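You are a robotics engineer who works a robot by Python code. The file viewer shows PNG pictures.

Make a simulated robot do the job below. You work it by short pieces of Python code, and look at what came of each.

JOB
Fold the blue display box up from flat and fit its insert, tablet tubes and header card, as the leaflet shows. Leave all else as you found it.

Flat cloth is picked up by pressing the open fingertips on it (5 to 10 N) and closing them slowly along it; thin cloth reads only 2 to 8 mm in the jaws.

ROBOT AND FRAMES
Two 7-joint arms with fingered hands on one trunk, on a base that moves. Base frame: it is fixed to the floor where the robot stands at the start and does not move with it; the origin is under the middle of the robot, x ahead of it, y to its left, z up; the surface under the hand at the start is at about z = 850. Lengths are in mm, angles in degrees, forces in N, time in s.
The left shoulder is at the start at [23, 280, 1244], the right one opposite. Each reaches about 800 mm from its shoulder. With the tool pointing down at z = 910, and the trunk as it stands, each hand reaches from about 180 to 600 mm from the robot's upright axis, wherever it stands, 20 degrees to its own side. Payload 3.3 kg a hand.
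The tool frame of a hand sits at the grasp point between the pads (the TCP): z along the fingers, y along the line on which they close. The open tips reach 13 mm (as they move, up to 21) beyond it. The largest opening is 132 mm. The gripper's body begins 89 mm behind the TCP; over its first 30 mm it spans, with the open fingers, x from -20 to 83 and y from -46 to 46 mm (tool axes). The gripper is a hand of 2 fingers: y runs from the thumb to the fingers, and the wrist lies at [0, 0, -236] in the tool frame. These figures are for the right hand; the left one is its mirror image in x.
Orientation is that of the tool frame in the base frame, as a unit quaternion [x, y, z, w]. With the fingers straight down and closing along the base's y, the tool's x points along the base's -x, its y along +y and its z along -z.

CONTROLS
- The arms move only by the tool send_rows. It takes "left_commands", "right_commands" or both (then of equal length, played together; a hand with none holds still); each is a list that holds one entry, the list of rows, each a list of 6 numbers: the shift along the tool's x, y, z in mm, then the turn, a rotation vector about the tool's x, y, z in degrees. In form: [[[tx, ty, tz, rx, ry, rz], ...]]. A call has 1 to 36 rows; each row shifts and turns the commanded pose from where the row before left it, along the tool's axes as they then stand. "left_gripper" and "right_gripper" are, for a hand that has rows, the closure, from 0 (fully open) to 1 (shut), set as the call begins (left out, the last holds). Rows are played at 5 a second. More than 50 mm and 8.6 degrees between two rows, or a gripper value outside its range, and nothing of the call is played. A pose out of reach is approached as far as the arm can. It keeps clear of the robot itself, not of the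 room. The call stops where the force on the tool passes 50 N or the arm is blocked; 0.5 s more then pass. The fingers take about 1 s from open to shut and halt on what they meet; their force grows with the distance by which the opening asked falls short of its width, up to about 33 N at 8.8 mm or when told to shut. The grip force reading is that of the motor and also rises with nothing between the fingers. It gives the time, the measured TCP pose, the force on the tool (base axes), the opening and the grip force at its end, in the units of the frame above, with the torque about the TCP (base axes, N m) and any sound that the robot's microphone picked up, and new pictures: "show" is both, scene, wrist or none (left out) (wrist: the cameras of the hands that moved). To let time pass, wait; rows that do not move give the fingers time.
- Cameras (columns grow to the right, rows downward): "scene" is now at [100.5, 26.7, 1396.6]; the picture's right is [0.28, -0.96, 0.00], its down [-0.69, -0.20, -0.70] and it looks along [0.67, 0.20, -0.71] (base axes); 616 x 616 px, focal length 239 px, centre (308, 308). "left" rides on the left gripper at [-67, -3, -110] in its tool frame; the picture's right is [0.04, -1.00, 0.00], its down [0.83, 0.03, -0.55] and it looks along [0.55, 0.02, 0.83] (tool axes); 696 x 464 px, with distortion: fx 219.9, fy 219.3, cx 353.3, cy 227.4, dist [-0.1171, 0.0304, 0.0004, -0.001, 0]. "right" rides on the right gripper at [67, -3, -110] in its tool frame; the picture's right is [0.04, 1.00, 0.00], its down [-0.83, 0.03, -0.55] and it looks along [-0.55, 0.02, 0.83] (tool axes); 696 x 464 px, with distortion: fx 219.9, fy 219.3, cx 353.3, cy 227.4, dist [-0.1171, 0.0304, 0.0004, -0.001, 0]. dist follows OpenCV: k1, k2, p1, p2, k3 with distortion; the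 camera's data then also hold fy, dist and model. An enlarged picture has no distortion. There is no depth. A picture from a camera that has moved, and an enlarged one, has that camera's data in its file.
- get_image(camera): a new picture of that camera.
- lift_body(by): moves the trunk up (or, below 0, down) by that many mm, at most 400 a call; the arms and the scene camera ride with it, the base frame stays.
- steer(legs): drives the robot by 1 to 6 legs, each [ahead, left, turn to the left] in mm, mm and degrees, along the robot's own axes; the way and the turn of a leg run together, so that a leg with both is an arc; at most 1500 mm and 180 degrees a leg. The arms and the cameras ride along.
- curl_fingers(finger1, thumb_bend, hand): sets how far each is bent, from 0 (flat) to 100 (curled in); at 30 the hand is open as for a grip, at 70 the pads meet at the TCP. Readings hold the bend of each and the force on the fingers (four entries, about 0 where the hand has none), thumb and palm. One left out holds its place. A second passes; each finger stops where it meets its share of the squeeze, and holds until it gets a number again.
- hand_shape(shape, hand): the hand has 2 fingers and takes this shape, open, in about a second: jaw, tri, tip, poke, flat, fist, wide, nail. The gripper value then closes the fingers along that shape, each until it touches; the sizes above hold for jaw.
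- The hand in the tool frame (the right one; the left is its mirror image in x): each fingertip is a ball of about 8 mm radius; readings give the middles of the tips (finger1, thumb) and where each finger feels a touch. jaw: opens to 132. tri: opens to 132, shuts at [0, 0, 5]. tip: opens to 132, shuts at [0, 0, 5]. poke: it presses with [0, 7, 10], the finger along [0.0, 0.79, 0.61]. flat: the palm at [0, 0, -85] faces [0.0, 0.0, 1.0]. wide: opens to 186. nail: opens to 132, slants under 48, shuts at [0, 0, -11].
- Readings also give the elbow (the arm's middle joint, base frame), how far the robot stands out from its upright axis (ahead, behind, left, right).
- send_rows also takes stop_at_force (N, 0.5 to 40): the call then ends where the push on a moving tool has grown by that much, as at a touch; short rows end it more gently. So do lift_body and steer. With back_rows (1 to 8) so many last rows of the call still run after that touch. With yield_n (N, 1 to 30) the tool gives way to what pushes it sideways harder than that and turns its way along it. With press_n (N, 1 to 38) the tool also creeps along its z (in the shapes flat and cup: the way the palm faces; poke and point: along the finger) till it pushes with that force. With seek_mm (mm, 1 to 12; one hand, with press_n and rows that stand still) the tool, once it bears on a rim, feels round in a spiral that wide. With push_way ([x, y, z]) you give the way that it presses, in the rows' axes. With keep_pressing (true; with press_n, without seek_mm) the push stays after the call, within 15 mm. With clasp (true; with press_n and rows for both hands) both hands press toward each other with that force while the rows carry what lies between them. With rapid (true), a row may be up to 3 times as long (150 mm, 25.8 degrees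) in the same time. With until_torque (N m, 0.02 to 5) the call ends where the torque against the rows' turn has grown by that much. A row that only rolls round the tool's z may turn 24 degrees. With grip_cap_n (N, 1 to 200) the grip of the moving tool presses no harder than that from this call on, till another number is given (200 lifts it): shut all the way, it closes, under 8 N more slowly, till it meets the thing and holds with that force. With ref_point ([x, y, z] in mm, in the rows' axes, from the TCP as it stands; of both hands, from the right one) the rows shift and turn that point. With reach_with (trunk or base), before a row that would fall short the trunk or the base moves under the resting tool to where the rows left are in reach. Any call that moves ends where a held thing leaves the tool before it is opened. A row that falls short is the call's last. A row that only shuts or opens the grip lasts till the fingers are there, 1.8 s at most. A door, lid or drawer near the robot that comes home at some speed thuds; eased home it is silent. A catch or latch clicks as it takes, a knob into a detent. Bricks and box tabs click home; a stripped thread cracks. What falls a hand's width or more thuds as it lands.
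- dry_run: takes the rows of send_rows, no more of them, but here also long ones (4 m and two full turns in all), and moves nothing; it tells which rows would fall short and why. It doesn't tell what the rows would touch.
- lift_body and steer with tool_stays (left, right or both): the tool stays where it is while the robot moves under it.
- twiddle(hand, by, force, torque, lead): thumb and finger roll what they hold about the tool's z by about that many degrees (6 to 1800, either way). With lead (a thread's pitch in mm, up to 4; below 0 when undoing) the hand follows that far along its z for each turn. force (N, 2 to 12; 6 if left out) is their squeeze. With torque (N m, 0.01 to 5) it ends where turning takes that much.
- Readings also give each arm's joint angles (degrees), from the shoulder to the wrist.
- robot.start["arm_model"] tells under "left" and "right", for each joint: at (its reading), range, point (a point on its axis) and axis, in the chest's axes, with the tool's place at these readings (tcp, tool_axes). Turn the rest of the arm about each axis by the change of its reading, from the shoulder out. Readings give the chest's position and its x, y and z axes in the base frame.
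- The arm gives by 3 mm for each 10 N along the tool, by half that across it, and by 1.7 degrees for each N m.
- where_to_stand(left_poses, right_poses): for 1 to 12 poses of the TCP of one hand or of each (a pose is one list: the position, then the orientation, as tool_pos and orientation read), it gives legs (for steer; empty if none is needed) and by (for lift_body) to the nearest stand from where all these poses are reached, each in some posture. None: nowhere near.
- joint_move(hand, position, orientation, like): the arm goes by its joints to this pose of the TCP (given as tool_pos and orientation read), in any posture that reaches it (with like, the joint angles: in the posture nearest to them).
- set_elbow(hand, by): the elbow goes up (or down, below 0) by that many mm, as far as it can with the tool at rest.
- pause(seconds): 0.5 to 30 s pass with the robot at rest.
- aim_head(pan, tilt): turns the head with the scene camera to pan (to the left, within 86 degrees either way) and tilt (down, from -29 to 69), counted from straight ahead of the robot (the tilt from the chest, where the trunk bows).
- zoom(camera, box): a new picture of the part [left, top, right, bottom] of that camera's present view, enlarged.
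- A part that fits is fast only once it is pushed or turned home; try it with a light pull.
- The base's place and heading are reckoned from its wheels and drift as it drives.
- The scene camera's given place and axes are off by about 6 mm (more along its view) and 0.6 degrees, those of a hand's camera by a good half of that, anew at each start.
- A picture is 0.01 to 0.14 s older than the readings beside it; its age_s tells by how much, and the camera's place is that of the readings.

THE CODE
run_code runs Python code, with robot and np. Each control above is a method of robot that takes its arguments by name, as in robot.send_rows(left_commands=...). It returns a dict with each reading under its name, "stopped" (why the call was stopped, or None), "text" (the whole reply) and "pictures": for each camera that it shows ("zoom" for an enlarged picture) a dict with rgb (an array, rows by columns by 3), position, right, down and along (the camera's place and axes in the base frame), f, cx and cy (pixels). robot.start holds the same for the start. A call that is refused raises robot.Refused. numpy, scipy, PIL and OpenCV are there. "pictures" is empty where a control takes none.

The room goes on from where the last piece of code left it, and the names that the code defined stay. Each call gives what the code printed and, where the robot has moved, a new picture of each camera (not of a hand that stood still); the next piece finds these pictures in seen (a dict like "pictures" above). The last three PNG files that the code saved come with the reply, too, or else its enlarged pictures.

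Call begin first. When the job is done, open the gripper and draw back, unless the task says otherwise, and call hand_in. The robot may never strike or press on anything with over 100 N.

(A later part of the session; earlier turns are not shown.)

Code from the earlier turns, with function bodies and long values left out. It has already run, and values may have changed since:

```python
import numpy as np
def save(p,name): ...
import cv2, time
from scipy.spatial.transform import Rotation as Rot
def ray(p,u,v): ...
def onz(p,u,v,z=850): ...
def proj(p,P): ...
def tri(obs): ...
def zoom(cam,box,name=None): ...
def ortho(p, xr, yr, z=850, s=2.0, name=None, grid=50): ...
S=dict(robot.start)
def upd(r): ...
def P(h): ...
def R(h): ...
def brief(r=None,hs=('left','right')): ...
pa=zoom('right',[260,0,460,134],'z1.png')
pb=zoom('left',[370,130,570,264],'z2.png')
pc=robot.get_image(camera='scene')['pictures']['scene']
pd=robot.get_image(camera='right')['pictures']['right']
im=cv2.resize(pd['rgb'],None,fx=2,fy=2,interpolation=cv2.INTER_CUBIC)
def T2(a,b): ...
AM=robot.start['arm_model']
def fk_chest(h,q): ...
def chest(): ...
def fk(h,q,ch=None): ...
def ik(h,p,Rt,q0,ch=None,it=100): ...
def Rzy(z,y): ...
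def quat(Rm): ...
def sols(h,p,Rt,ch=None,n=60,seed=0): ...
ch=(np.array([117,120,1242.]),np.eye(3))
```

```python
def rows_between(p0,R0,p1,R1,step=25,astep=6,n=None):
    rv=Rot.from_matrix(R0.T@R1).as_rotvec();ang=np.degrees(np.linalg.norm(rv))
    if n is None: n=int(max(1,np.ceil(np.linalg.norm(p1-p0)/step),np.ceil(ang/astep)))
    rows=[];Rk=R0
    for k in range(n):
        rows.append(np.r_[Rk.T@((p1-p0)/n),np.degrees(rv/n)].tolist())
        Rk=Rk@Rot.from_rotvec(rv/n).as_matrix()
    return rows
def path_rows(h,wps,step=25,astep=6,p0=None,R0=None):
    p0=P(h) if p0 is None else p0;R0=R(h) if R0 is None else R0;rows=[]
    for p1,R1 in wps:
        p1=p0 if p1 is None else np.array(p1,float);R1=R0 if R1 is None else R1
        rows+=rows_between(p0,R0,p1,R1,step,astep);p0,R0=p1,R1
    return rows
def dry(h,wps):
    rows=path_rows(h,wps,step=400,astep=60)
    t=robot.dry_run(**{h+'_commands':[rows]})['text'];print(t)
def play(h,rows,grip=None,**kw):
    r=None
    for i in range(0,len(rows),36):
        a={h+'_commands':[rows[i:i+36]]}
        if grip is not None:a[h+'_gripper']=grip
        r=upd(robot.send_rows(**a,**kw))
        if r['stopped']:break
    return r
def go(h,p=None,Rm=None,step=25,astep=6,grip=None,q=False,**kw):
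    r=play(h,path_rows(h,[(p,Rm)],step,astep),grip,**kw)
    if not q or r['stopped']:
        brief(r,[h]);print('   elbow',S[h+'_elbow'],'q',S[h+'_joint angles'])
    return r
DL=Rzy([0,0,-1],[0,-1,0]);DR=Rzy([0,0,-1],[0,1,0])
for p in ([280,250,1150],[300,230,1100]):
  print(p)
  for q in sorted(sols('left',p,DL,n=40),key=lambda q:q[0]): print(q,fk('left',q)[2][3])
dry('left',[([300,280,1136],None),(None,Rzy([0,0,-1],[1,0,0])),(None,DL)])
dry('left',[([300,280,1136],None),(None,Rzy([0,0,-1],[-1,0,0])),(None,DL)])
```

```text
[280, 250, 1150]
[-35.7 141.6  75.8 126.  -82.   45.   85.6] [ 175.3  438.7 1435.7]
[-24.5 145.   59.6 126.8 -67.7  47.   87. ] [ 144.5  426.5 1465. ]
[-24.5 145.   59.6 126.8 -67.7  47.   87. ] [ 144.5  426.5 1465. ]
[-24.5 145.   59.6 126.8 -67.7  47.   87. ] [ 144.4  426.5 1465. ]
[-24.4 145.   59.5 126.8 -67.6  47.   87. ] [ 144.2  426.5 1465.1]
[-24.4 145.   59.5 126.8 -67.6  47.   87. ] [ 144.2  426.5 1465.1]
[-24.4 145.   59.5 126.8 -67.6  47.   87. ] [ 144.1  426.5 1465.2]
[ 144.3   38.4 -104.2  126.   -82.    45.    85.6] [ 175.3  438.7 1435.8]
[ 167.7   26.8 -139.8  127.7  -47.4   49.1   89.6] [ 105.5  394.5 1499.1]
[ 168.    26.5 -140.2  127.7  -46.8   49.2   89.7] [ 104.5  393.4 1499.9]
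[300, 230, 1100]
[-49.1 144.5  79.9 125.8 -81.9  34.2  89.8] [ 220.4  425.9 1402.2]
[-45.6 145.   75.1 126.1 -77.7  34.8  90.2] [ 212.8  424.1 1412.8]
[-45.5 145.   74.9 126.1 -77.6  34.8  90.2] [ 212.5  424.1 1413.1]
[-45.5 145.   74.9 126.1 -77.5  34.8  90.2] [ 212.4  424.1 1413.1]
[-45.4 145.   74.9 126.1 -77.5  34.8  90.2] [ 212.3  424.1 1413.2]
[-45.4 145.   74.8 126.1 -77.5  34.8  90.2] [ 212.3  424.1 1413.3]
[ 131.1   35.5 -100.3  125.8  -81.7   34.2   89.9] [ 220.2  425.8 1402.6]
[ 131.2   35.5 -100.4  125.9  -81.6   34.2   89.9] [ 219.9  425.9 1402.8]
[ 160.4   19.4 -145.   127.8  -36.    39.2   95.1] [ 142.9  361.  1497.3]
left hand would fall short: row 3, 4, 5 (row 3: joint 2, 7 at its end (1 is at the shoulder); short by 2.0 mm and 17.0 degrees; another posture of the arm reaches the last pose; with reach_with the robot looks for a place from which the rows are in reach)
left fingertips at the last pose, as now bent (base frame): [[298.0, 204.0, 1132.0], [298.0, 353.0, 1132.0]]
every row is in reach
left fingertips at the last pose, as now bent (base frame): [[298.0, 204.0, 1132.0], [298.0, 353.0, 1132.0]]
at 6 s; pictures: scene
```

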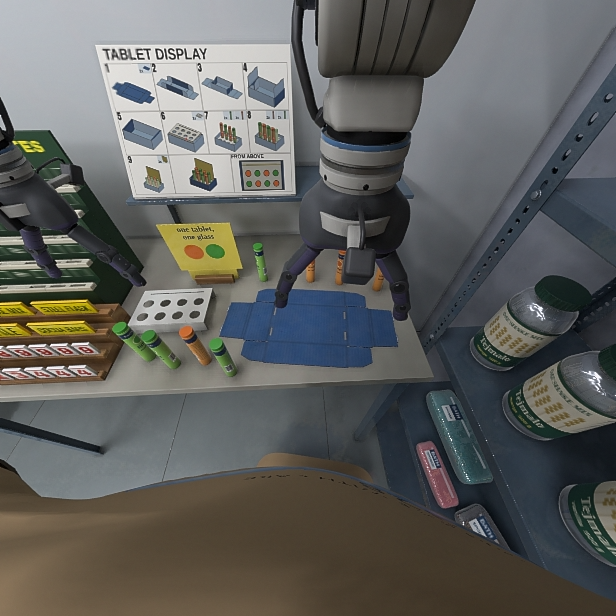

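```python
pl0=robot.get_image(camera='left')['pictures']['left']
r=play('left',path_rows('left',[([310,300,1150],None),(None,Rzy([0,0,-1],[-1,0,0])),(None,DL)],step=25,astep=8))
brief(r);print(S['left_joint angles'],S['left_elbow'])
```

```text
> left joints allow a turn about the tool's z of: [240.0, -100.0]
left t 12.1 p [ 307.4  298.3 1150. ] z [0.0, 0.0, -1.0] y [0.0, -1.0, -0.0] F [-0.5, 0.6, 0.2] w 131.9 gf 0.1 ff [0.0, 0.1, 0.0, 0.0, 0.0, 0.1]
right t 12.1 p [ 283.5    0.5 1175. ] z [-0.0, -0.0, -1.0] y [-0.0, 1.0, -0.0] F [0.4, 0.4, 0.1] w 131.9 gf 0.1 ff [0.1, 0.1, 0.0, 0.0, 0.1, 0.0]
[-23.8, 142.1, 52.4, 120.2, -73.8, 45.4, 71.8] [140.5, 441.1, 1459.0]
at 12 s; pictures: scene, left
```

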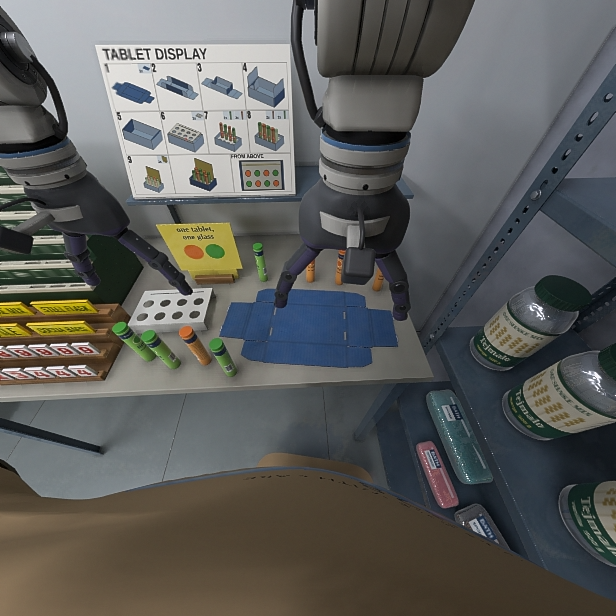

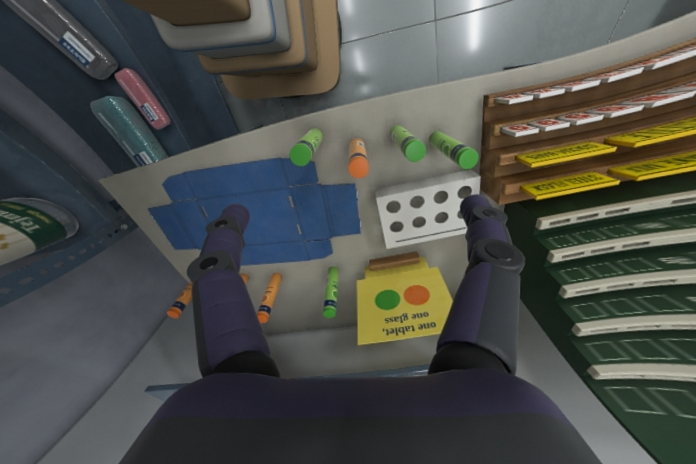

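```python
pl1=seen['left']
try:
    r=upd(robot.joint_move(hand='left',position=[290,270,1160],orientation=quat(DL),like=[150,35,-115,125,-72,46,86]))
    brief(r);print(S['left_joint angles'],S['left_elbow'])
except robot.Refused as e: print(e)
```

```text
it found no way there; nothing moved
at 12 s; pictures: scene
```

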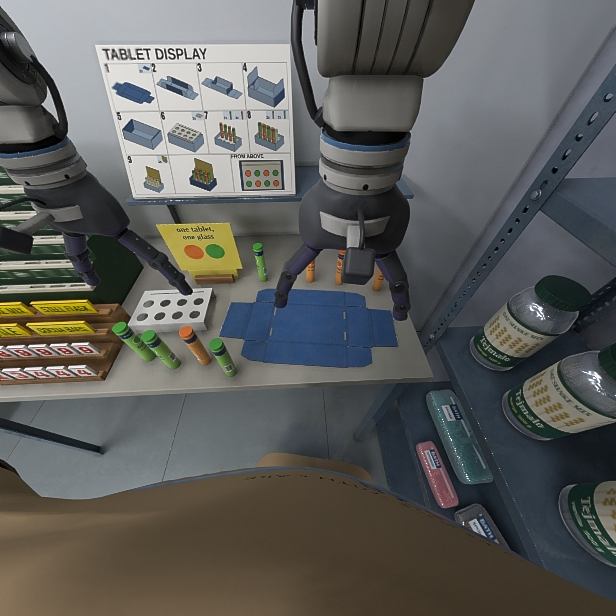

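```python
for q in ([-24,110,52,120,-74,45,72],[-24,95,52,120,-74,45,72],[-24,95,52,130,-74,10,72],[-24,95,60,130,-74,0,72],[-24,95,70,130,-70,0,72],[-24,95,52,130,-50,10,72],[-24,95,40,130,-60,20,72],[-24,95,40,130,-80,30,72]):
    p,Rr,pts,axs=fk('left',q);print(q,p,np.round(Rr[:,2],2).tolist(),np.round(Rr[:,1],2).tolist(),pts[3],pts[5])
r=upd(robot.aim_head(pan=65,tilt=25)); pg=r['pictures']['scene']
```

```text
[-24, 110, 52, 120, -74, 45, 72] [ 299.9  313.6 1136.7] [0.06, -0.47, -0.88] [0.24, -0.85, 0.47] [  90.  545. 1345.] [ 286.2  425.7 1344.3]
[-24, 95, 52, 120, -74, 45, 72] [ 295.9  317.5 1128. ] [0.12, -0.66, -0.74] [0.32, -0.68, 0.66] [  59.3  567.2 1278.8] [ 267.3  473.1 1303.6]
[-24, 95, 52, 130, -74, 10, 72] [ 370.3  378.5 1098.9] [0.51, -0.26, -0.82] [0.27, -0.86, 0.44] [  59.3  567.2 1278.8] [ 250.4  440.5 1292.9]
[-24, 95, 60, 130, -74, 0, 72] [ 413.3  402.8 1163.2] [0.72, -0.15, -0.68] [0.23, -0.87, 0.44] [  57.3  567.  1282.2] [ 243.1  438.4 1323.2]
[-24, 95, 70, 130, -70, 0, 72] [ 428.7  382.5 1245.8] [0.84, -0.21, -0.49] [0.08, -0.86, 0.51] [  54.1  566.8 1286. ] [ 229.5  432.7 1362.5]
[-24, 95, 52, 130, -50, 10, 72] [ 416.4  298.1 1184.6] [0.66, -0.52, -0.54] [-0.02, -0.73, 0.68] [  59.3  567.2 1278.8] [ 261.1  421.8 1312.9]
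[-24, 95, 40, 130, -60, 20, 72] [ 340.4  311.  1068.1] [0.33, -0.52, -0.79] [0.21, -0.78, 0.59] [  61.5  567.6 1273.3] [ 262.8  432.8 1255.2]
[-24, 95, 40, 130, -80, 30, 72] [ 250.4  352.4 1028.1] [0.01, -0.41, -0.91] [0.39, -0.84, 0.38] [  61.5  567.6 1273.3] [ 248.5  449.2 1243.7]
at 14 s; pictures: scene
```

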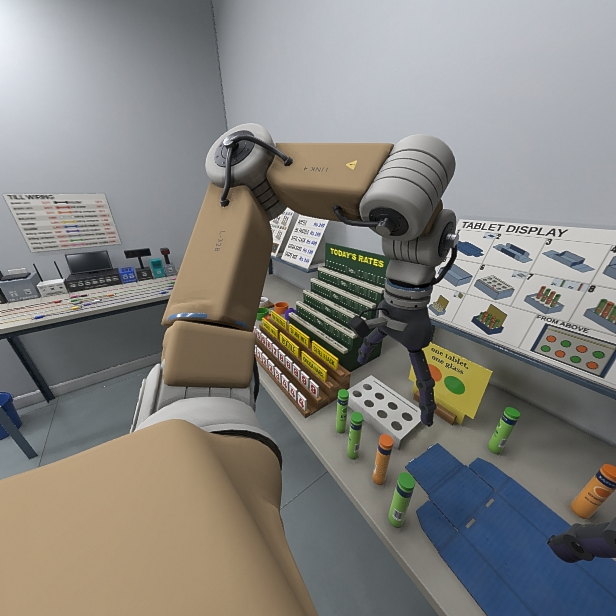

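```python
def jm(h,q):
    p,Rr,pts,axs=fk(h,q)
    try:
        r=upd(robot.joint_move(hand=h,position=p.tolist(),orientation=quat(Rr),like=list(map(float,q))))
        brief(r,[h]);print('   ',S[h+'_joint angles'],S[h+'_elbow']);return r
    except robot.Refused as e: print('refused',e)
for q in ([-24,92,60,122,-72,40,72],[60,90,-24,122,-72,40,72],[140,85,-104,122,-72,40,72],[140,35,-105,122,-76,42,85]):
    p,Rr,pts,axs=fk('left',q);print(q,p,np.round(Rr[:,2],2).tolist(),np.round(Rr[:,1],2).tolist(),pts[3],pts[5])
r=jm('left',[-24,92,60,122,-72,40,72])
if r: r=jm('left',[140,80,-104,122,-72,40,72])
```

```text
[-24, 92, 60, 122, -72, 40, 72] [ 322.9  317.6 1161.7] [0.3, -0.65, -0.7] [0.19, -0.67, 0.71] [  50.9  569.3 1268.5] [ 253.   472.  1326.4]
[60, 90, -24, 122, -72, 40, 72] [ 322.3  319.4 1160.3] [0.31, -0.67, -0.68] [0.2, -0.65, 0.73] [  46.7  570.4 1259.2] [ 250.2  477.9 1320.1]
[140, 85, -104, 122, -72, 40, 72] [ 324.4  307.6 1162.6] [0.27, -0.64, -0.72] [0.17, -0.71, 0.69] [  63.3  566.9 1278.3] [ 261.1  459.1 1332.6]
[140, 35, -105, 122, -76, 42, 85] [ 298.4  214.6 1137. ] [-0.01, -0.07, -1.0] [-0.06, -1.0, 0.07] [ 195.4  423.8 1430.3] [ 300.9  230.5 1372.8]
left t 15.7 p [ 322.9  318.8 1161.7] z [0.29, -0.65, -0.7] y [0.2, -0.67, 0.71] F [0.8, -0.5, -0.9] w 131.9 gf 0.0 ff [0.0, 0.0, 0.0, 0.1, 0.1, 0.1]
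    [-17.3, 92.1, 53.5, 123.1, -71.3, 40.1, 73.1] [50.0, 572.4, 1271.6]
left t 20.2 p [ 326.6  297.8 1165.3] z [0.23, -0.61, -0.76] y [0.12, -0.76, 0.64] F [0.7, -0.6, 0.5] w 131.9 gf 0.0 ff [0.1, 0.1, 0.0, 0.0, 0.1, 0.0]
    [-45.5, 99.8, 83.6, 122.5, -73.9, 40.1, 72.5] [82.1, 563.8, 1297.4]
at 20 s; pictures: scene, left
```

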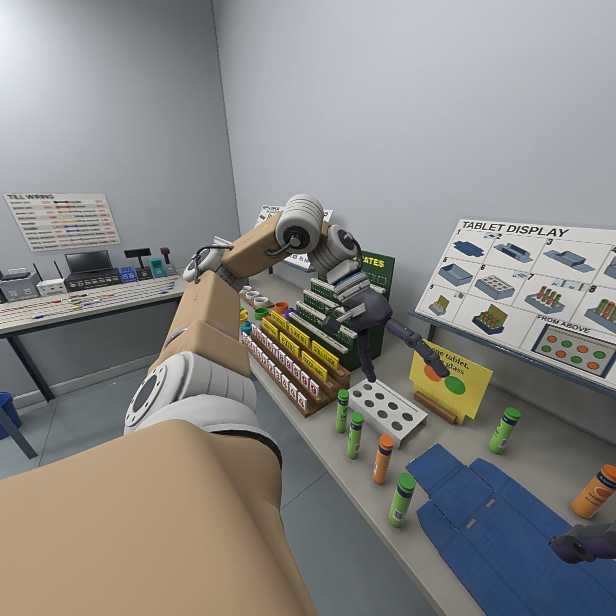

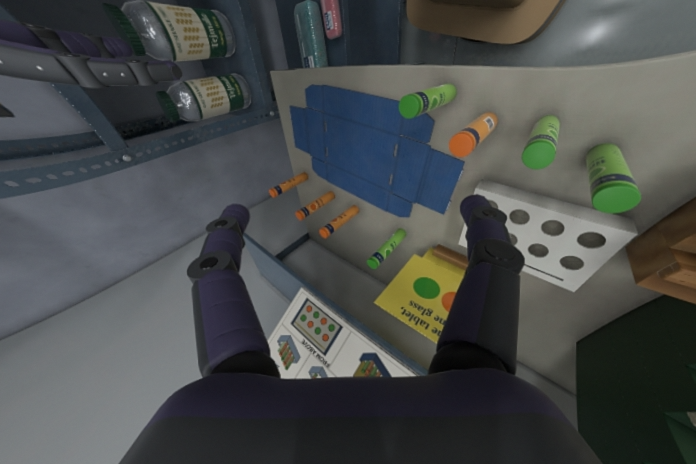

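```python
seq=([-25,80,70,122,-72,40,72],[20,76,25,122,-72,40,72],[70,72,-28,122,-72,40,72],[110,62,-72,122,-72,40,76],[140,35,-105,122,-76,42,85])
for q in seq:
    p,Rr,pts,axs=fk('left',q);print(q,p,np.round(Rr[:,2],2).tolist(),np.round(Rr[:,1],2).tolist(),pts[3],pts[5])
for q in seq[:2]:
    r=jm('left',q)
    if r is None or abs(S['left_joint angles'][1]-q[1])>12: break
```

```text
[-25, 80, 70, 122, -72, 40, 72] [ 326.3  338.9 1200.6] [0.46, -0.73, -0.51] [0.13, -0.51, 0.85] [  20.   572.8 1216.7] [ 217.4  510.7 1321. ]
[20, 76, 25, 122, -72, 40, 72] [ 331.8  288.  1202.9] [0.35, -0.83, -0.45] [0.04, -0.46, 0.89] [  65.5  566.8 1195.6] [ 249.8  483.  1308.2]
[70, 72, -28, 122, -72, 40, 72] [ 325.4  225.7 1193.1] [0.15, -0.82, -0.56] [-0.05, -0.57, 0.82] [ 126.8  554.2 1229.6] [ 289.   418.7 1324.5]
[110, 62, -72, 122, -72, 40, 76] [ 312.4  194.2 1167.1] [0.02, -0.64, -0.77] [-0.09, -0.77, 0.63] [ 170.7  525.9 1303.7] [ 307.4  344.5 1349.4]
[140, 35, -105, 122, -76, 42, 85] [ 296.8  216.7 1137.2] [-0.01, -0.07, -1.0] [-0.06, -1.0, 0.07] [ 193.8  426.1 1430.3] [ 299.3  232.9 1373. ]
left t 21.4 p [ 326.4  338.4 1200. ] z [0.46, -0.73, -0.51] y [0.13, -0.51, 0.85] F [0.7, -0.5, -0.3] w 131.9 gf 0.1 ff [0.0, 0.0, 0.1, 0.1, 0.0, 0.0]
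    [-27.4, 80.0, 73.1, 122.9, -71.6, 40.5, 73.0] [18.1, 572.1, 1218.7]
left t 23.0 p [ 332.5  288.5 1203.1] z [0.35, -0.82, -0.45] y [0.04, -0.46, 0.88] F [-0.9, -0.1, 0.3] w 131.9 gf 0.1 ff [0.0, 0.1, 0.0, 0.0, 0.0, 0.1]
    [15.7, 78.3, 28.3, 123.1, -68.7, 41.0, 74.1] [62.7, 568.2, 1201.8]
at 23 s; pictures: scene, left
```

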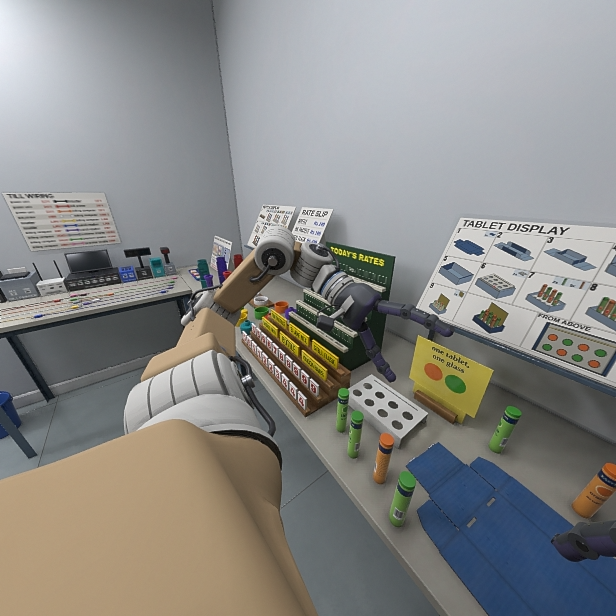

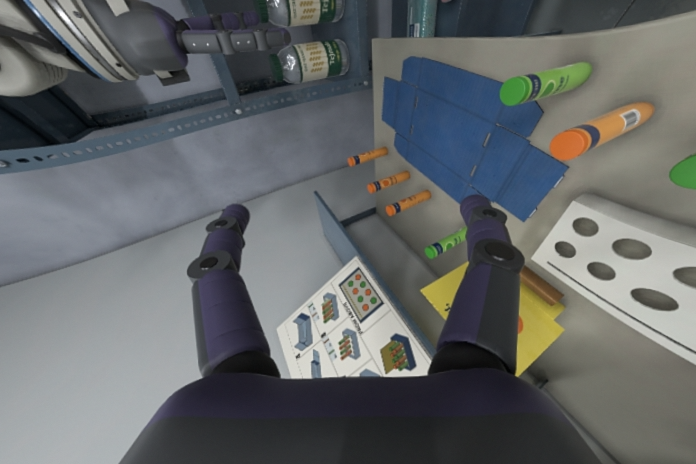

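```python
pl2=seen['left']
pz=zoom('left',[120,0,420,200],'z1.png')
for q in ([70,72,-28,122,-72,40,72],[110,62,-72,122,-72,40,76]):
    p,Rr,_,_=fk('left',q)
    r=upd(robot.joint_move(hand='left',position=(p+[0,40,0]).tolist(),orientation=quat(Rr),like=q));print(S['left_joint angles'])
r=go('left',[290,240,1140],DL)
r=upd(robot.aim_head(pan=8,tilt=50))
```

```text
[67.3, 76.6, -25.4, 117.0, -76.3, 45.3, 63.0]
[108.0, 66.1, -68.1, 118.4, -79.8, 43.4, 66.3]
  > left joints allow a turn about the tool's z of: [260.0, -80.0]
left t 28.7 p [ 291.1  240.3 1140.4] z [0.0, 0.0, -1.0] y [0.01, -1.0, 0.0] F [-0.4, -0.6, -0.4] w 131.9 gf 0.0 ff [0.1, 0.1, 0.0, 0.0, 0.1, 0.0]
   elbow [186.3, 426.2, 1427.8] q [141.4, 36.1, -102.5, 124.3, -82.3, 43.3, 86.8]
at 30 s; pictures: scene, left, z1.png
```

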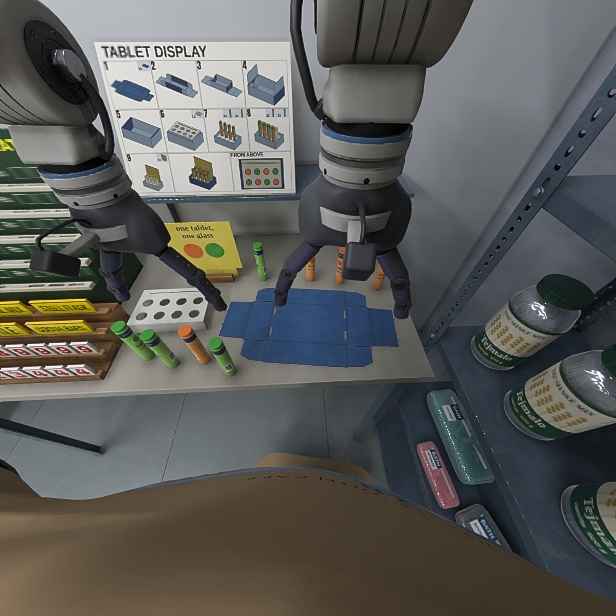

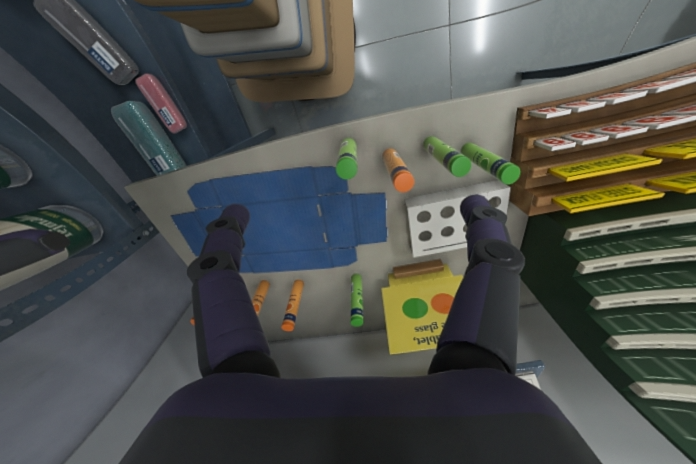

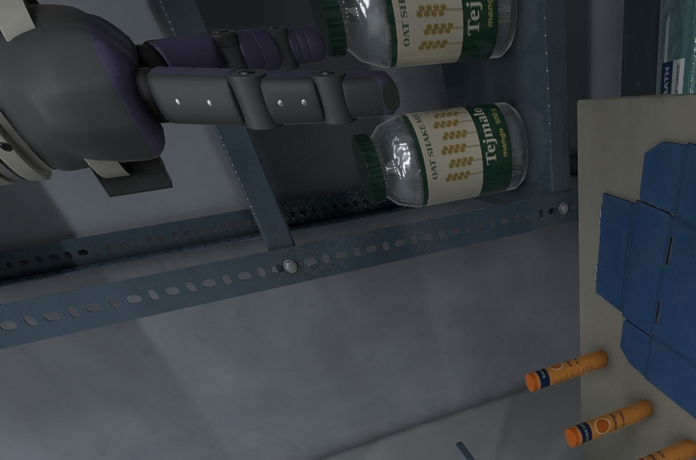

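```python
print('bolt',tri([(pc,1071/2,388/2),(pd,36,432.5),(pz,290,267)]))
print('bolt low',tri([(pc,858/2,683/2),(pz,564,208)]))
print('cap',tri([(pc,1125/2,575/2),(pz,362,170)]))
print('table corner',tri([(pc,867/2,755/2),(pd,231,168),(pz,577,101)]))
print('ledge right',tri([(pc,828/2,392/2),(pl2,314,191)]))
print('ledge left',tri([(pc,254/2,403/2),(pd,620,356),(seen['left'],543,362)]))
print('orange r top',tri([(pd,578/2,618/2),(pz,531,383)]))
o,d=ray(pz,170,0);print(o,d,onz(pz,185,40,1215),onz(pz,265,240,1215))
```

```text
bolt (array([ 481. , -262.1, 1233.6]), [4.4, 6.5, 2.4])
bolt low (array([ 474.4, -251.2,  860.8]), [4.3, 4.3])
cap (array([ 434.2, -365.3, 1105.5]), [2.8, 2.8])
table corner (array([ 366.5, -245. ,  858.7]), [4.3, 3.9, 2.0])
ledge right (array([ 754.3, -172.2, 1099. ]), [0.3, 0.3])
ledge left (array([ 646.6,  576.8, 1086.8]), [3.3, 4.0, 2.6])
orange r top (array([ 652.9, -133.5,  978.3]), [0.5, 0.5])
[ 230.4  359.1 1239.3] [ 0.1 -1.  -0. ] [ -889.1 10619.   1215. ] [-428.2 2207.1 1215. ]
at 30 s; pictures: none, as the robot has not moved
```

```python
r=upd(robot.steer(legs=[[0,140,0],[100,0,0]]));brief(r);print(S['robot x, y, heading'],S['chest position'],S['stands out'])
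r=upd(robot.aim_head(pan=-8,tilt=58))
```

```text
left t 33.3 p [ 391.4  380.2 1141.1] z [0.0, 0.0, -1.0] y [0.0, -1.0, 0.0] F [0.9, -0.2, 0.9] w 131.9 gf 0.0 ff [0.0, 0.0, 0.1, 0.0, 0.1, 0.0]
right t 33.3 p [ 384.   139.3 1176.1] z [0.0, 0.0, -1.0] y [0.0, 1.0, 0.0] F [0.0, -0.3, 0.3] w 131.9 gf 0.0 ff [0.1, 0.0, 0.1, 0.1, 0.0, 0.0]
[98.8, 140.4, 0.2] [107.0, 141.5, 1239.8] [331.0, 305.0, 495.0, 338.0]
at 35 s; pictures: scene, right, left
```

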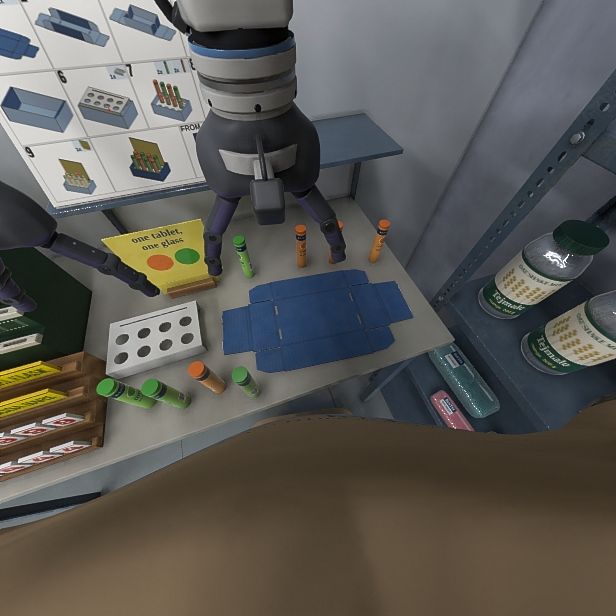

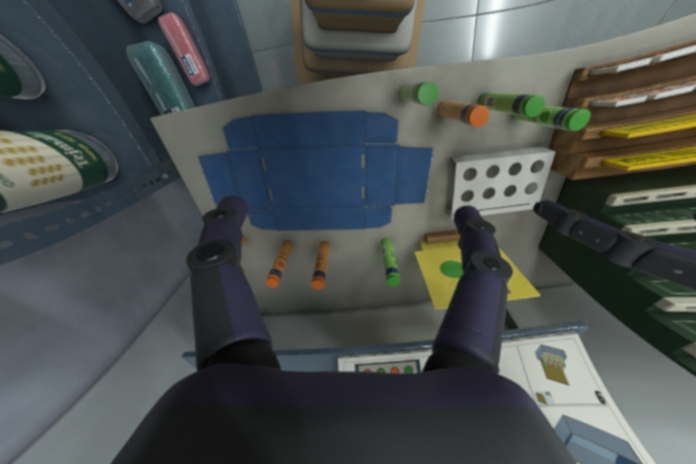

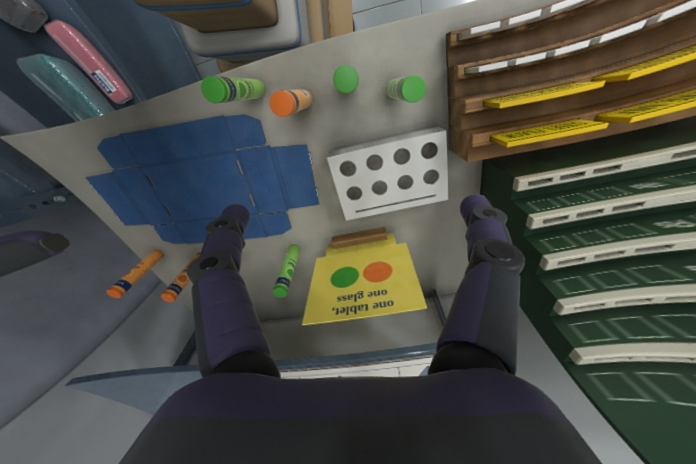

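```python
r=go('right',[430,70,1080],Rzy([0.35,0,-1],[0,1,0]))
def sc(): return robot.get_image(camera='scene')['pictures']['scene']
def zoom_at(cam,X,half,name=None,p=None):
    p=p or robot.get_image(camera=cam)['pictures'][cam]
    u,v=proj(p,X);H,W=p['rgb'].shape[:2];hw=half*W/H
    u=np.clip(u,hw,W-hw);v=np.clip(v,half,H-half)
    return zoom(cam,[u-hw,v-half,u+hw,v+half],name)
ims=[]
for shp,g in (('nail',0.0),('nail',0.7),('nail',1.0),('jaw',1.0),('poke',None),('flat',None),('wide',0),('tip',1.0)):
    r=upd(robot.hand_shape(shape=shp,hand='right'))
    if g: r=play('right',[[0]*6]*5,g)
    print(shp,g,S['right_fingertips'],S['right_bend'],S['right_grip_width'])
    p=zoom_at('scene',P('right')-R('right')[:,2]*35,75)
    ims.append(cv2.resize(p['rgb'],(400,400),interpolation=cv2.INTER_AREA))
save(np.vstack([np.hstack(ims[:4]),np.hstack(ims[4:])]),'z1.png')
```

```text
> right joints allow a turn about the tool's z of: [50.0, -300.0]
right t 36.9 p [ 428.2   69.7 1079.6] z [0.33, 0.0, -0.94] y [0.0, 1.0, 0.0] F [-0.6, 0.3, 0.4] w 131.9 gf 0.1 ff [0.1, 0.0, 0.1, 0.0, 0.0, 0.0]
   elbow [332.5, -126.4, 1439.4] q [135.8, 2.2, -101.5, 122.2, -67.5, 15.9, 120.7]
nail 0.0 [[0.2, 73.5, 4.9], [-0.5, -74.1, 4.8]] [30.0, 30.0] 131.9
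nail 0.7 [[0.5, 27.6, -11.7], [-0.1, -27.9, -11.3]] [62.0, 46.0] 39.6
nail 1.0 [[-0.8, 2.4, -11.3], [0.9, -57.8, 3.5]] [76.0, 37.0] 52.7
jaw 1.0 [[0.2, 4.0, 5.6], [0.5, -26.1, 5.0]] [71.0, 60.0] 13.1
poke None [[-0.4, 9.0, -31.2], [0.7, 0.7, 6.8]] [81.0, 85.0] 0.1
flat None [[-0.6, 30.8, 16.0], [-0.5, 22.4, 1.8]] [52.0, 70.0] 0.1
wide 0 [[0.0, 95.7, -7.5], [0.2, -96.0, -8.9]] [8.0, 0.0] 175.1
tip 1.0 [[0.0, 4.0, 4.6], [-0.5, -27.2, 4.5]] [71.0, 59.0] 13.9
at 68 s; pictures: scene, right, z1.png
```

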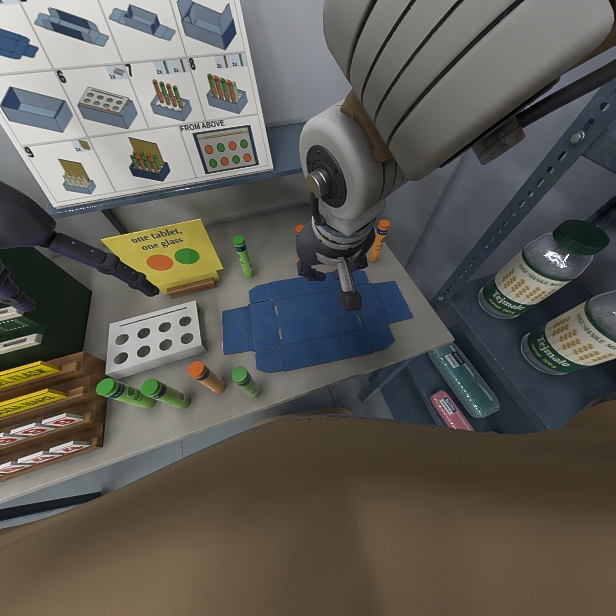

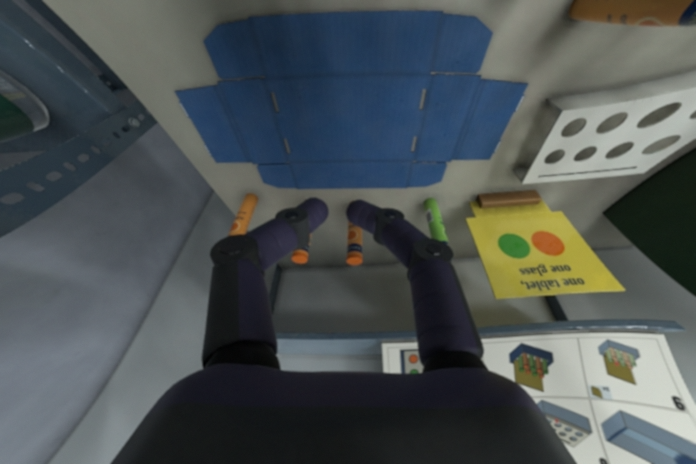

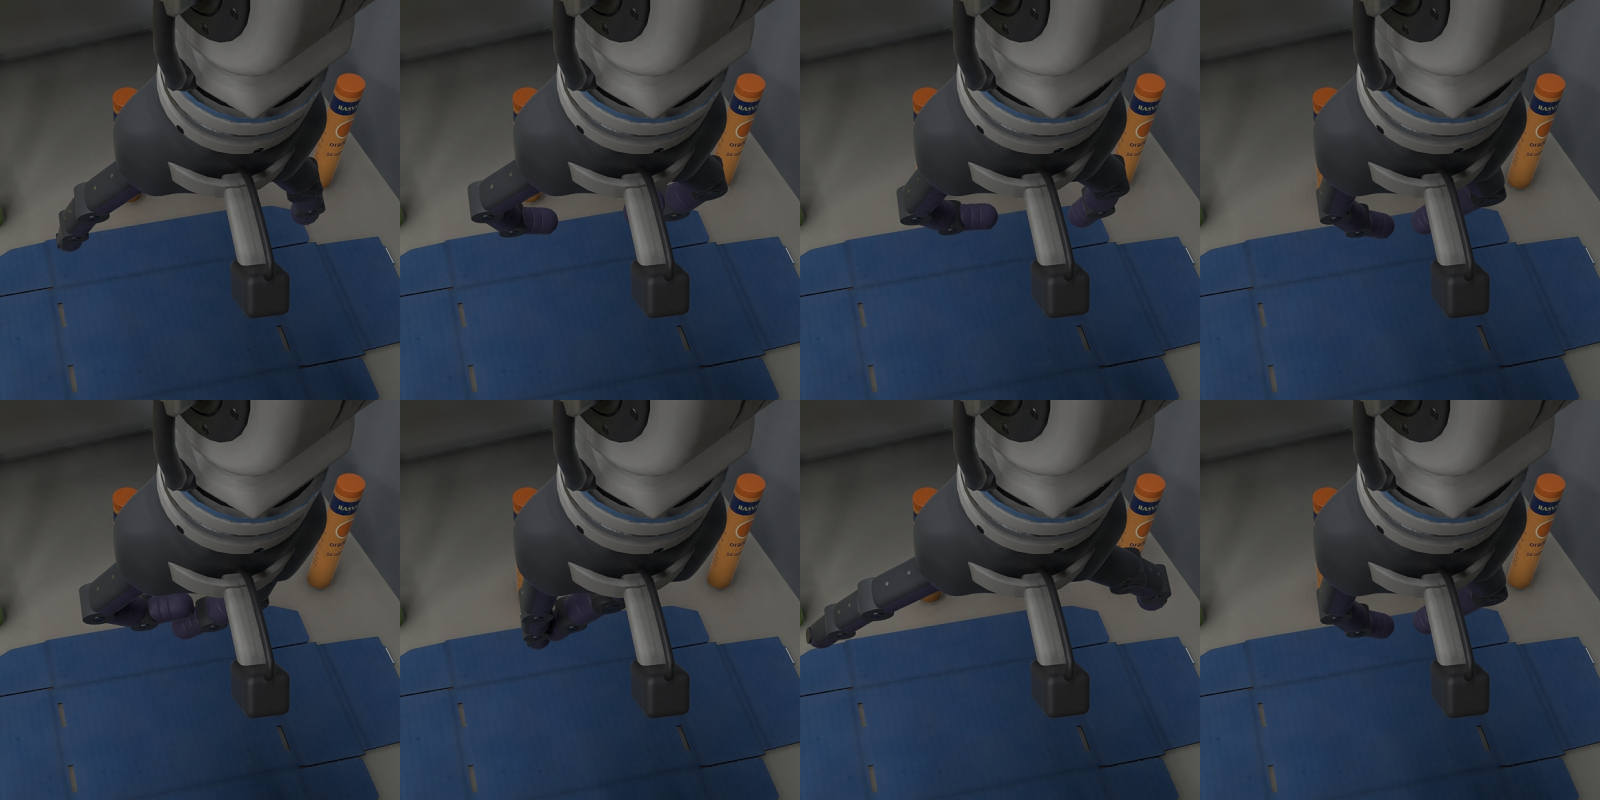

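```python
r=upd(robot.pause(seconds=2));print(r['text'])
for shp in ('jaw','nail'):
  r=upd(robot.hand_shape(shape=shp,hand='right'))
  for g in (0,0.2,0.4,0.6,0.7,0.8,0.9,0.95,1.0):
    r=play('right',[[0]*6]*5,g)
    print(shp,g,S['t'],S['right_fingertips'],S['right_bend'],S['right_grip_width'],S['right_finger_force'],S['right_finger forces'])
  r=upd(robot.pause(seconds=2));print(S['right_fingertips'])
```

```text
t: 70.0
left_tool_pos: [391.3, 379.6, 1141.1]
left_orientation: [1.0, 0.001, 0.001, -0.001]
left_force: [-0.3, -0.4, -0.5]
left_mean force: [0.01, -0.07, 0.11]
left_wrist_torque: [0.0, -0.02, 0.02]
left_grip_width: 131.9
left_finger_force: 0.0
left_shape: jaw
left_bend: [30.0, 30.0]
left_finger forces: [0.0, 0.0, 0.1, 0.1, 0.1, 0.1]
left_fingertips: [[0.3, 74.3, 5.5], [-0.5, -75.9, 4.7]]
left_joint angles: [141.5, 36.2, -102.4, 124.4, -82.4, 43.4, 86.7]
left_elbow: [286.8, 569.9, 1429.7]
right_tool_pos: [428.1, 69.6, 1079.7]
right_orientation: [0.0, 0.986, 0.0, 0.168]
right_force: [0.8, -0.7, -0.4]
right_mean force: [-0.05, -0.2, -0.01]
right_wrist_torque: [-0.01, -0.01, 0.03]
right_grip_width: 0.1
right_finger_force: 33.1
right_shape: tip
right_bend: [72.0, 72.0]
right_finger forces: [0.0, 0.1, 0.1, 0.0, 0.0, 0.0]
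right_fingertips: [[0.0, 4.0, 4.6], [0.4, -5.3, 3.0]]
right_joint angles: [135.8, 2.2, -101.5, 122.2, -67.5, 16.0, 120.6]
right_elbow: [332.5, -126.4, 1439.4]
trunk travel left (down, up): [-521.0, 240.0]
robot x, y, heading: [98.7, 140.4, 0.2]
stands out: [341.0, 305.0, 495.0, 336.0]
chest position: [106.9, 142.1, 1238.9]
chest axes: [[0.9998, -0.0002, -0.0184], [0.0001, 1.0, -0.001], [0.0184, 0.001, 0.9998]]
head pan, tilt: [-8.1, 58.0]
jaw 0 72.2 [[0.2, 74.2, 5.8], [0.3, -74.0, 5.3]] [30.0, 30.0] 131.5 0.1 [0.0, 0.0, 0.1, 0.0, 0.1, 0.0]
jaw 0.2 74.0 [[0.3, 61.3, 5.2], [0.6, -62.5, 3.8]] [38.0, 38.0] 104.4 0.0 [0.0, 0.0, 0.0, 0.0, 0.0, 0.0]
jaw 0.4 76.2 [[-0.2, 47.8, 5.1], [-0.1, -48.2, 4.9]] [46.0, 47.0] 77.1 0.1 [0.0, 0.0, 0.0, 0.0, 0.0, 0.1]
jaw 0.6 78.0 [[-0.4, 33.8, 4.9], [-0.8, -35.1, 5.8]] [54.0, 54.0] 53.1 0.0 [0.0, 0.1, 0.0, 0.0, 0.1, 0.1]
jaw 0.7 79.5 [[0.4, 28.0, 5.3], [0.3, -29.5, 4.9]] [58.0, 58.0] 39.0 0.1 [0.0, 0.0, 0.0, 0.0, 0.0, 0.0]
jaw 0.8 81.2 [[-0.1, 21.1, 4.3], [0.3, -22.5, 3.5]] [62.0, 62.0] 27.2 0.0 [0.0, 0.0, 0.0, 0.1, 0.0, 0.1]
jaw 0.9 83.0 [[0.2, 15.3, 5.0], [-0.5, -14.5, 3.2]] [66.0, 65.0] 13.9 0.2 [0.2, 0.0, 0.0, 0.1, 0.0, 0.1]
jaw 0.95 84.3 [[-0.4, 11.2, 5.7], [0.3, -12.1, 5.1]] [68.0, 68.0] 6.5 0.0 [0.0, 0.1, 0.0, 0.0, 0.1, 0.0]
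jaw 1.0 85.8 [[0.3, 3.9, 4.0], [0.5, -4.9, 2.6]] [72.0, 72.0] 0.1 32.9 [0.1, 0.1, 0.0, 0.0, 0.1, 0.0]
[[0.3, 3.9, 4.0], [0.5, -4.9, 2.6]]
nail 0 89.9 [[-1.0, 73.0, 5.5], [0.1, -75.0, 4.6]] [30.0, 30.0] 132.1 0.1 [0.0, 0.1, 0.0, 0.0, 0.1, 0.0]
nail 0.2 91.9 [[0.1, 60.8, 5.8], [0.1, -61.2, 5.2]] [38.0, 39.0] 104.6 0.1 [0.0, 0.0, 0.0, 0.1, 0.0, 0.0]
nail 0.4 93.7 [[-0.5, 47.3, 4.3], [0.5, -48.2, 5.4]] [46.0, 46.0] 78.3 0.0 [0.0, 0.0, 0.1, 0.0, 0.0, 0.1]
nail 0.6 95.7 [[0.3, 32.9, -8.2], [0.2, -34.8, -9.1]] [57.0, 40.0] 51.7 0.0 [0.0, 0.0, 0.1, 0.0, 0.0, 0.1]
nail 0.7 97.3 [[0.3, 27.3, -10.1], [0.5, -28.3, -11.2]] [62.0, 47.0] 39.5 0.1 [0.1, 0.0, 0.0, 0.1, 0.0, 0.0]
nail 0.8 99.1 [[0.6, 21.0, -11.3], [0.1, -22.3, -11.0]] [67.0, 51.0] 26.1 0.1 [0.0, 0.0, 0.1, 0.0, 0.0, 0.1]
nail 0.9 100.9 [[-0.1, 14.2, -11.1], [0.2, -14.7, -12.1]] [72.0, 56.0] 12.0 0.1 [0.0, 0.0, 0.1, 0.0, 0.1, 0.0]
nail 0.95 102.5 [[-0.5, 10.4, -10.6], [0.2, -12.2, -10.7]] [73.0, 58.0] 6.5 0.2 [0.0, 0.0, 0.0, 0.0, 0.0, 0.0]
nail 1.0 104.0 [[-0.5, 4.7, -12.1], [0.3, -4.5, -12.8]] [77.0, 88.0] 0.0 33.4 [0.0, 0.1, 0.1, 0.0, 0.1, 0.0]
[[-0.5, 4.7, -12.1], [0.3, -4.5, -12.8]]
at 106 s; pictures: scene, right
```

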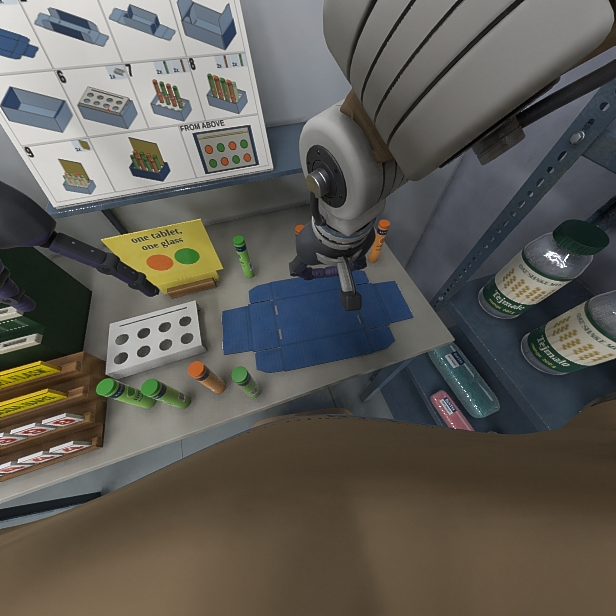

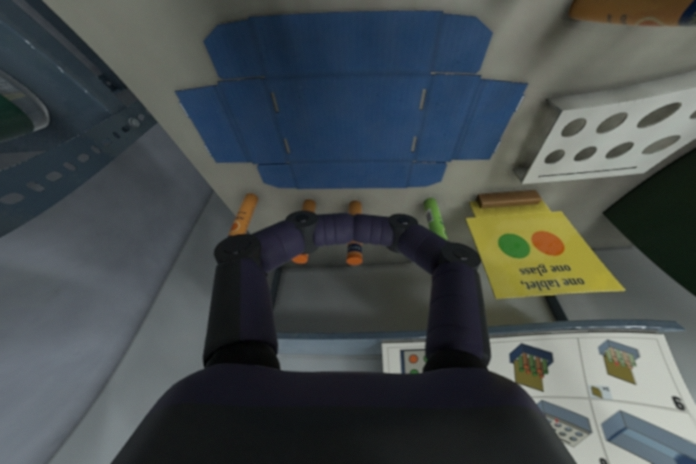

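```python
def planeview(p,O,U,V,ur,vr,s=3.0,grid=10,lab=20):
    us=np.arange(ur[0],ur[1],1/s);vs=np.arange(vr[0],vr[1],1/s)
    A,B=np.meshgrid(us,vs)
    X=O+A.reshape(-1,1)*U+B.reshape(-1,1)*V
    uv=proj(p,X).reshape(A.shape+(2,)).astype(np.float32)
    im=np.ascontiguousarray(cv2.remap(p['rgb'],uv[...,0],uv[...,1],cv2.INTER_CUBIC))
    if grid:
        for a in range(int(np.ceil(ur[0]/grid)*grid),int(ur[1]),grid):
            for b in range(int(np.ceil(vr[0]/grid)*grid),int(vr[1]),grid):
                cv2.circle(im,(int(round((a-ur[0])*s)),int(round((b-vr[0])*s))),1 if (a%lab==0 and b%lab==0) else 0,(255,255,0),-1)
        for a in range(int(np.ceil(ur[0]/lab)*lab),int(ur[1]),lab): cv2.putText(im,str(a),(int((a-ur[0])*s)-10,12),0,0.38,(255,255,0),1)
        for b in range(int(np.ceil(vr[0]/lab)*lab),int(vr[1]),lab): cv2.putText(im,str(b),(0,int((b-vr[0])*s)+4),0,0.38,(255,255,0),1)
    return im
def gam(im,g=0.6): return (255*(im/255.)**g).astype(np.uint8)
def fingerview(h='right'):
    p=zoom(h,[110,130,590,450]);p['rgb']=gam(p['rgb'],0.5)
    sx=1 if h=='right' else -1
    return planeview(p,P(h)+R(h)[:,0]*5*sx,R(h)[:,1],R(h)[:,2],(-110,110),(-95,30),s=3)
ims=[]
for shp,g in (('nail',0.95),('nail',0.65),('jaw',0.97),('jaw',0.6),('jaw',0),('wide',0),('poke',None),('flat',None)):
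    r=upd(robot.hand_shape(shape=shp,hand='right'))
    if g: r=play('right',[[0]*6]*5,g)
    upd(robot.pause(seconds=1.5))
    print(shp,g,S['right_fingertips'],S['right_bend'],S['right_grip_width'])
    ims.append(fingerview())
save(np.vstack([np.hstack(ims[:2]),np.hstack(ims[2:4])]),'z1.png')
save(np.vstack([np.hstack(ims[4:6]),np.hstack(ims[6:8])]),'z2.png')
```

```text
nail 0.95 [[0.3, 11.4, -11.0], [0.0, -11.4, -11.3]] [73.0, 58.0] 6.7
nail 0.65 [[-0.5, 30.4, -11.0], [-0.3, -31.5, -11.3]] [60.0, 40.0] 47.9
jaw 0.97 [[-0.1, 10.0, 4.6], [0.8, -11.1, 5.1]] [69.0, 69.0] 4.4
jaw 0.6 [[0.2, 34.4, 4.5], [0.0, -34.6, 4.6]] [54.0, 53.0] 53.5
jaw 0 [[0.2, 73.5, 4.5], [-0.6, -74.5, 4.8]] [30.0, 30.0] 131.9
wide 0 [[-0.3, 102.1, -11.2], [0.0, -101.8, -15.5]] [2.0, 0.0] 186.0
poke None [[-0.1, 10.1, -32.9], [-0.3, 0.2, 5.0]] [81.0, 33.0] 0.0
flat None [[-0.4, 32.9, 16.7], [-0.3, 24.2, 1.3]] [51.0, 30.0] 0.0
at 142 s; pictures: scene, z1.png, z2.png
```

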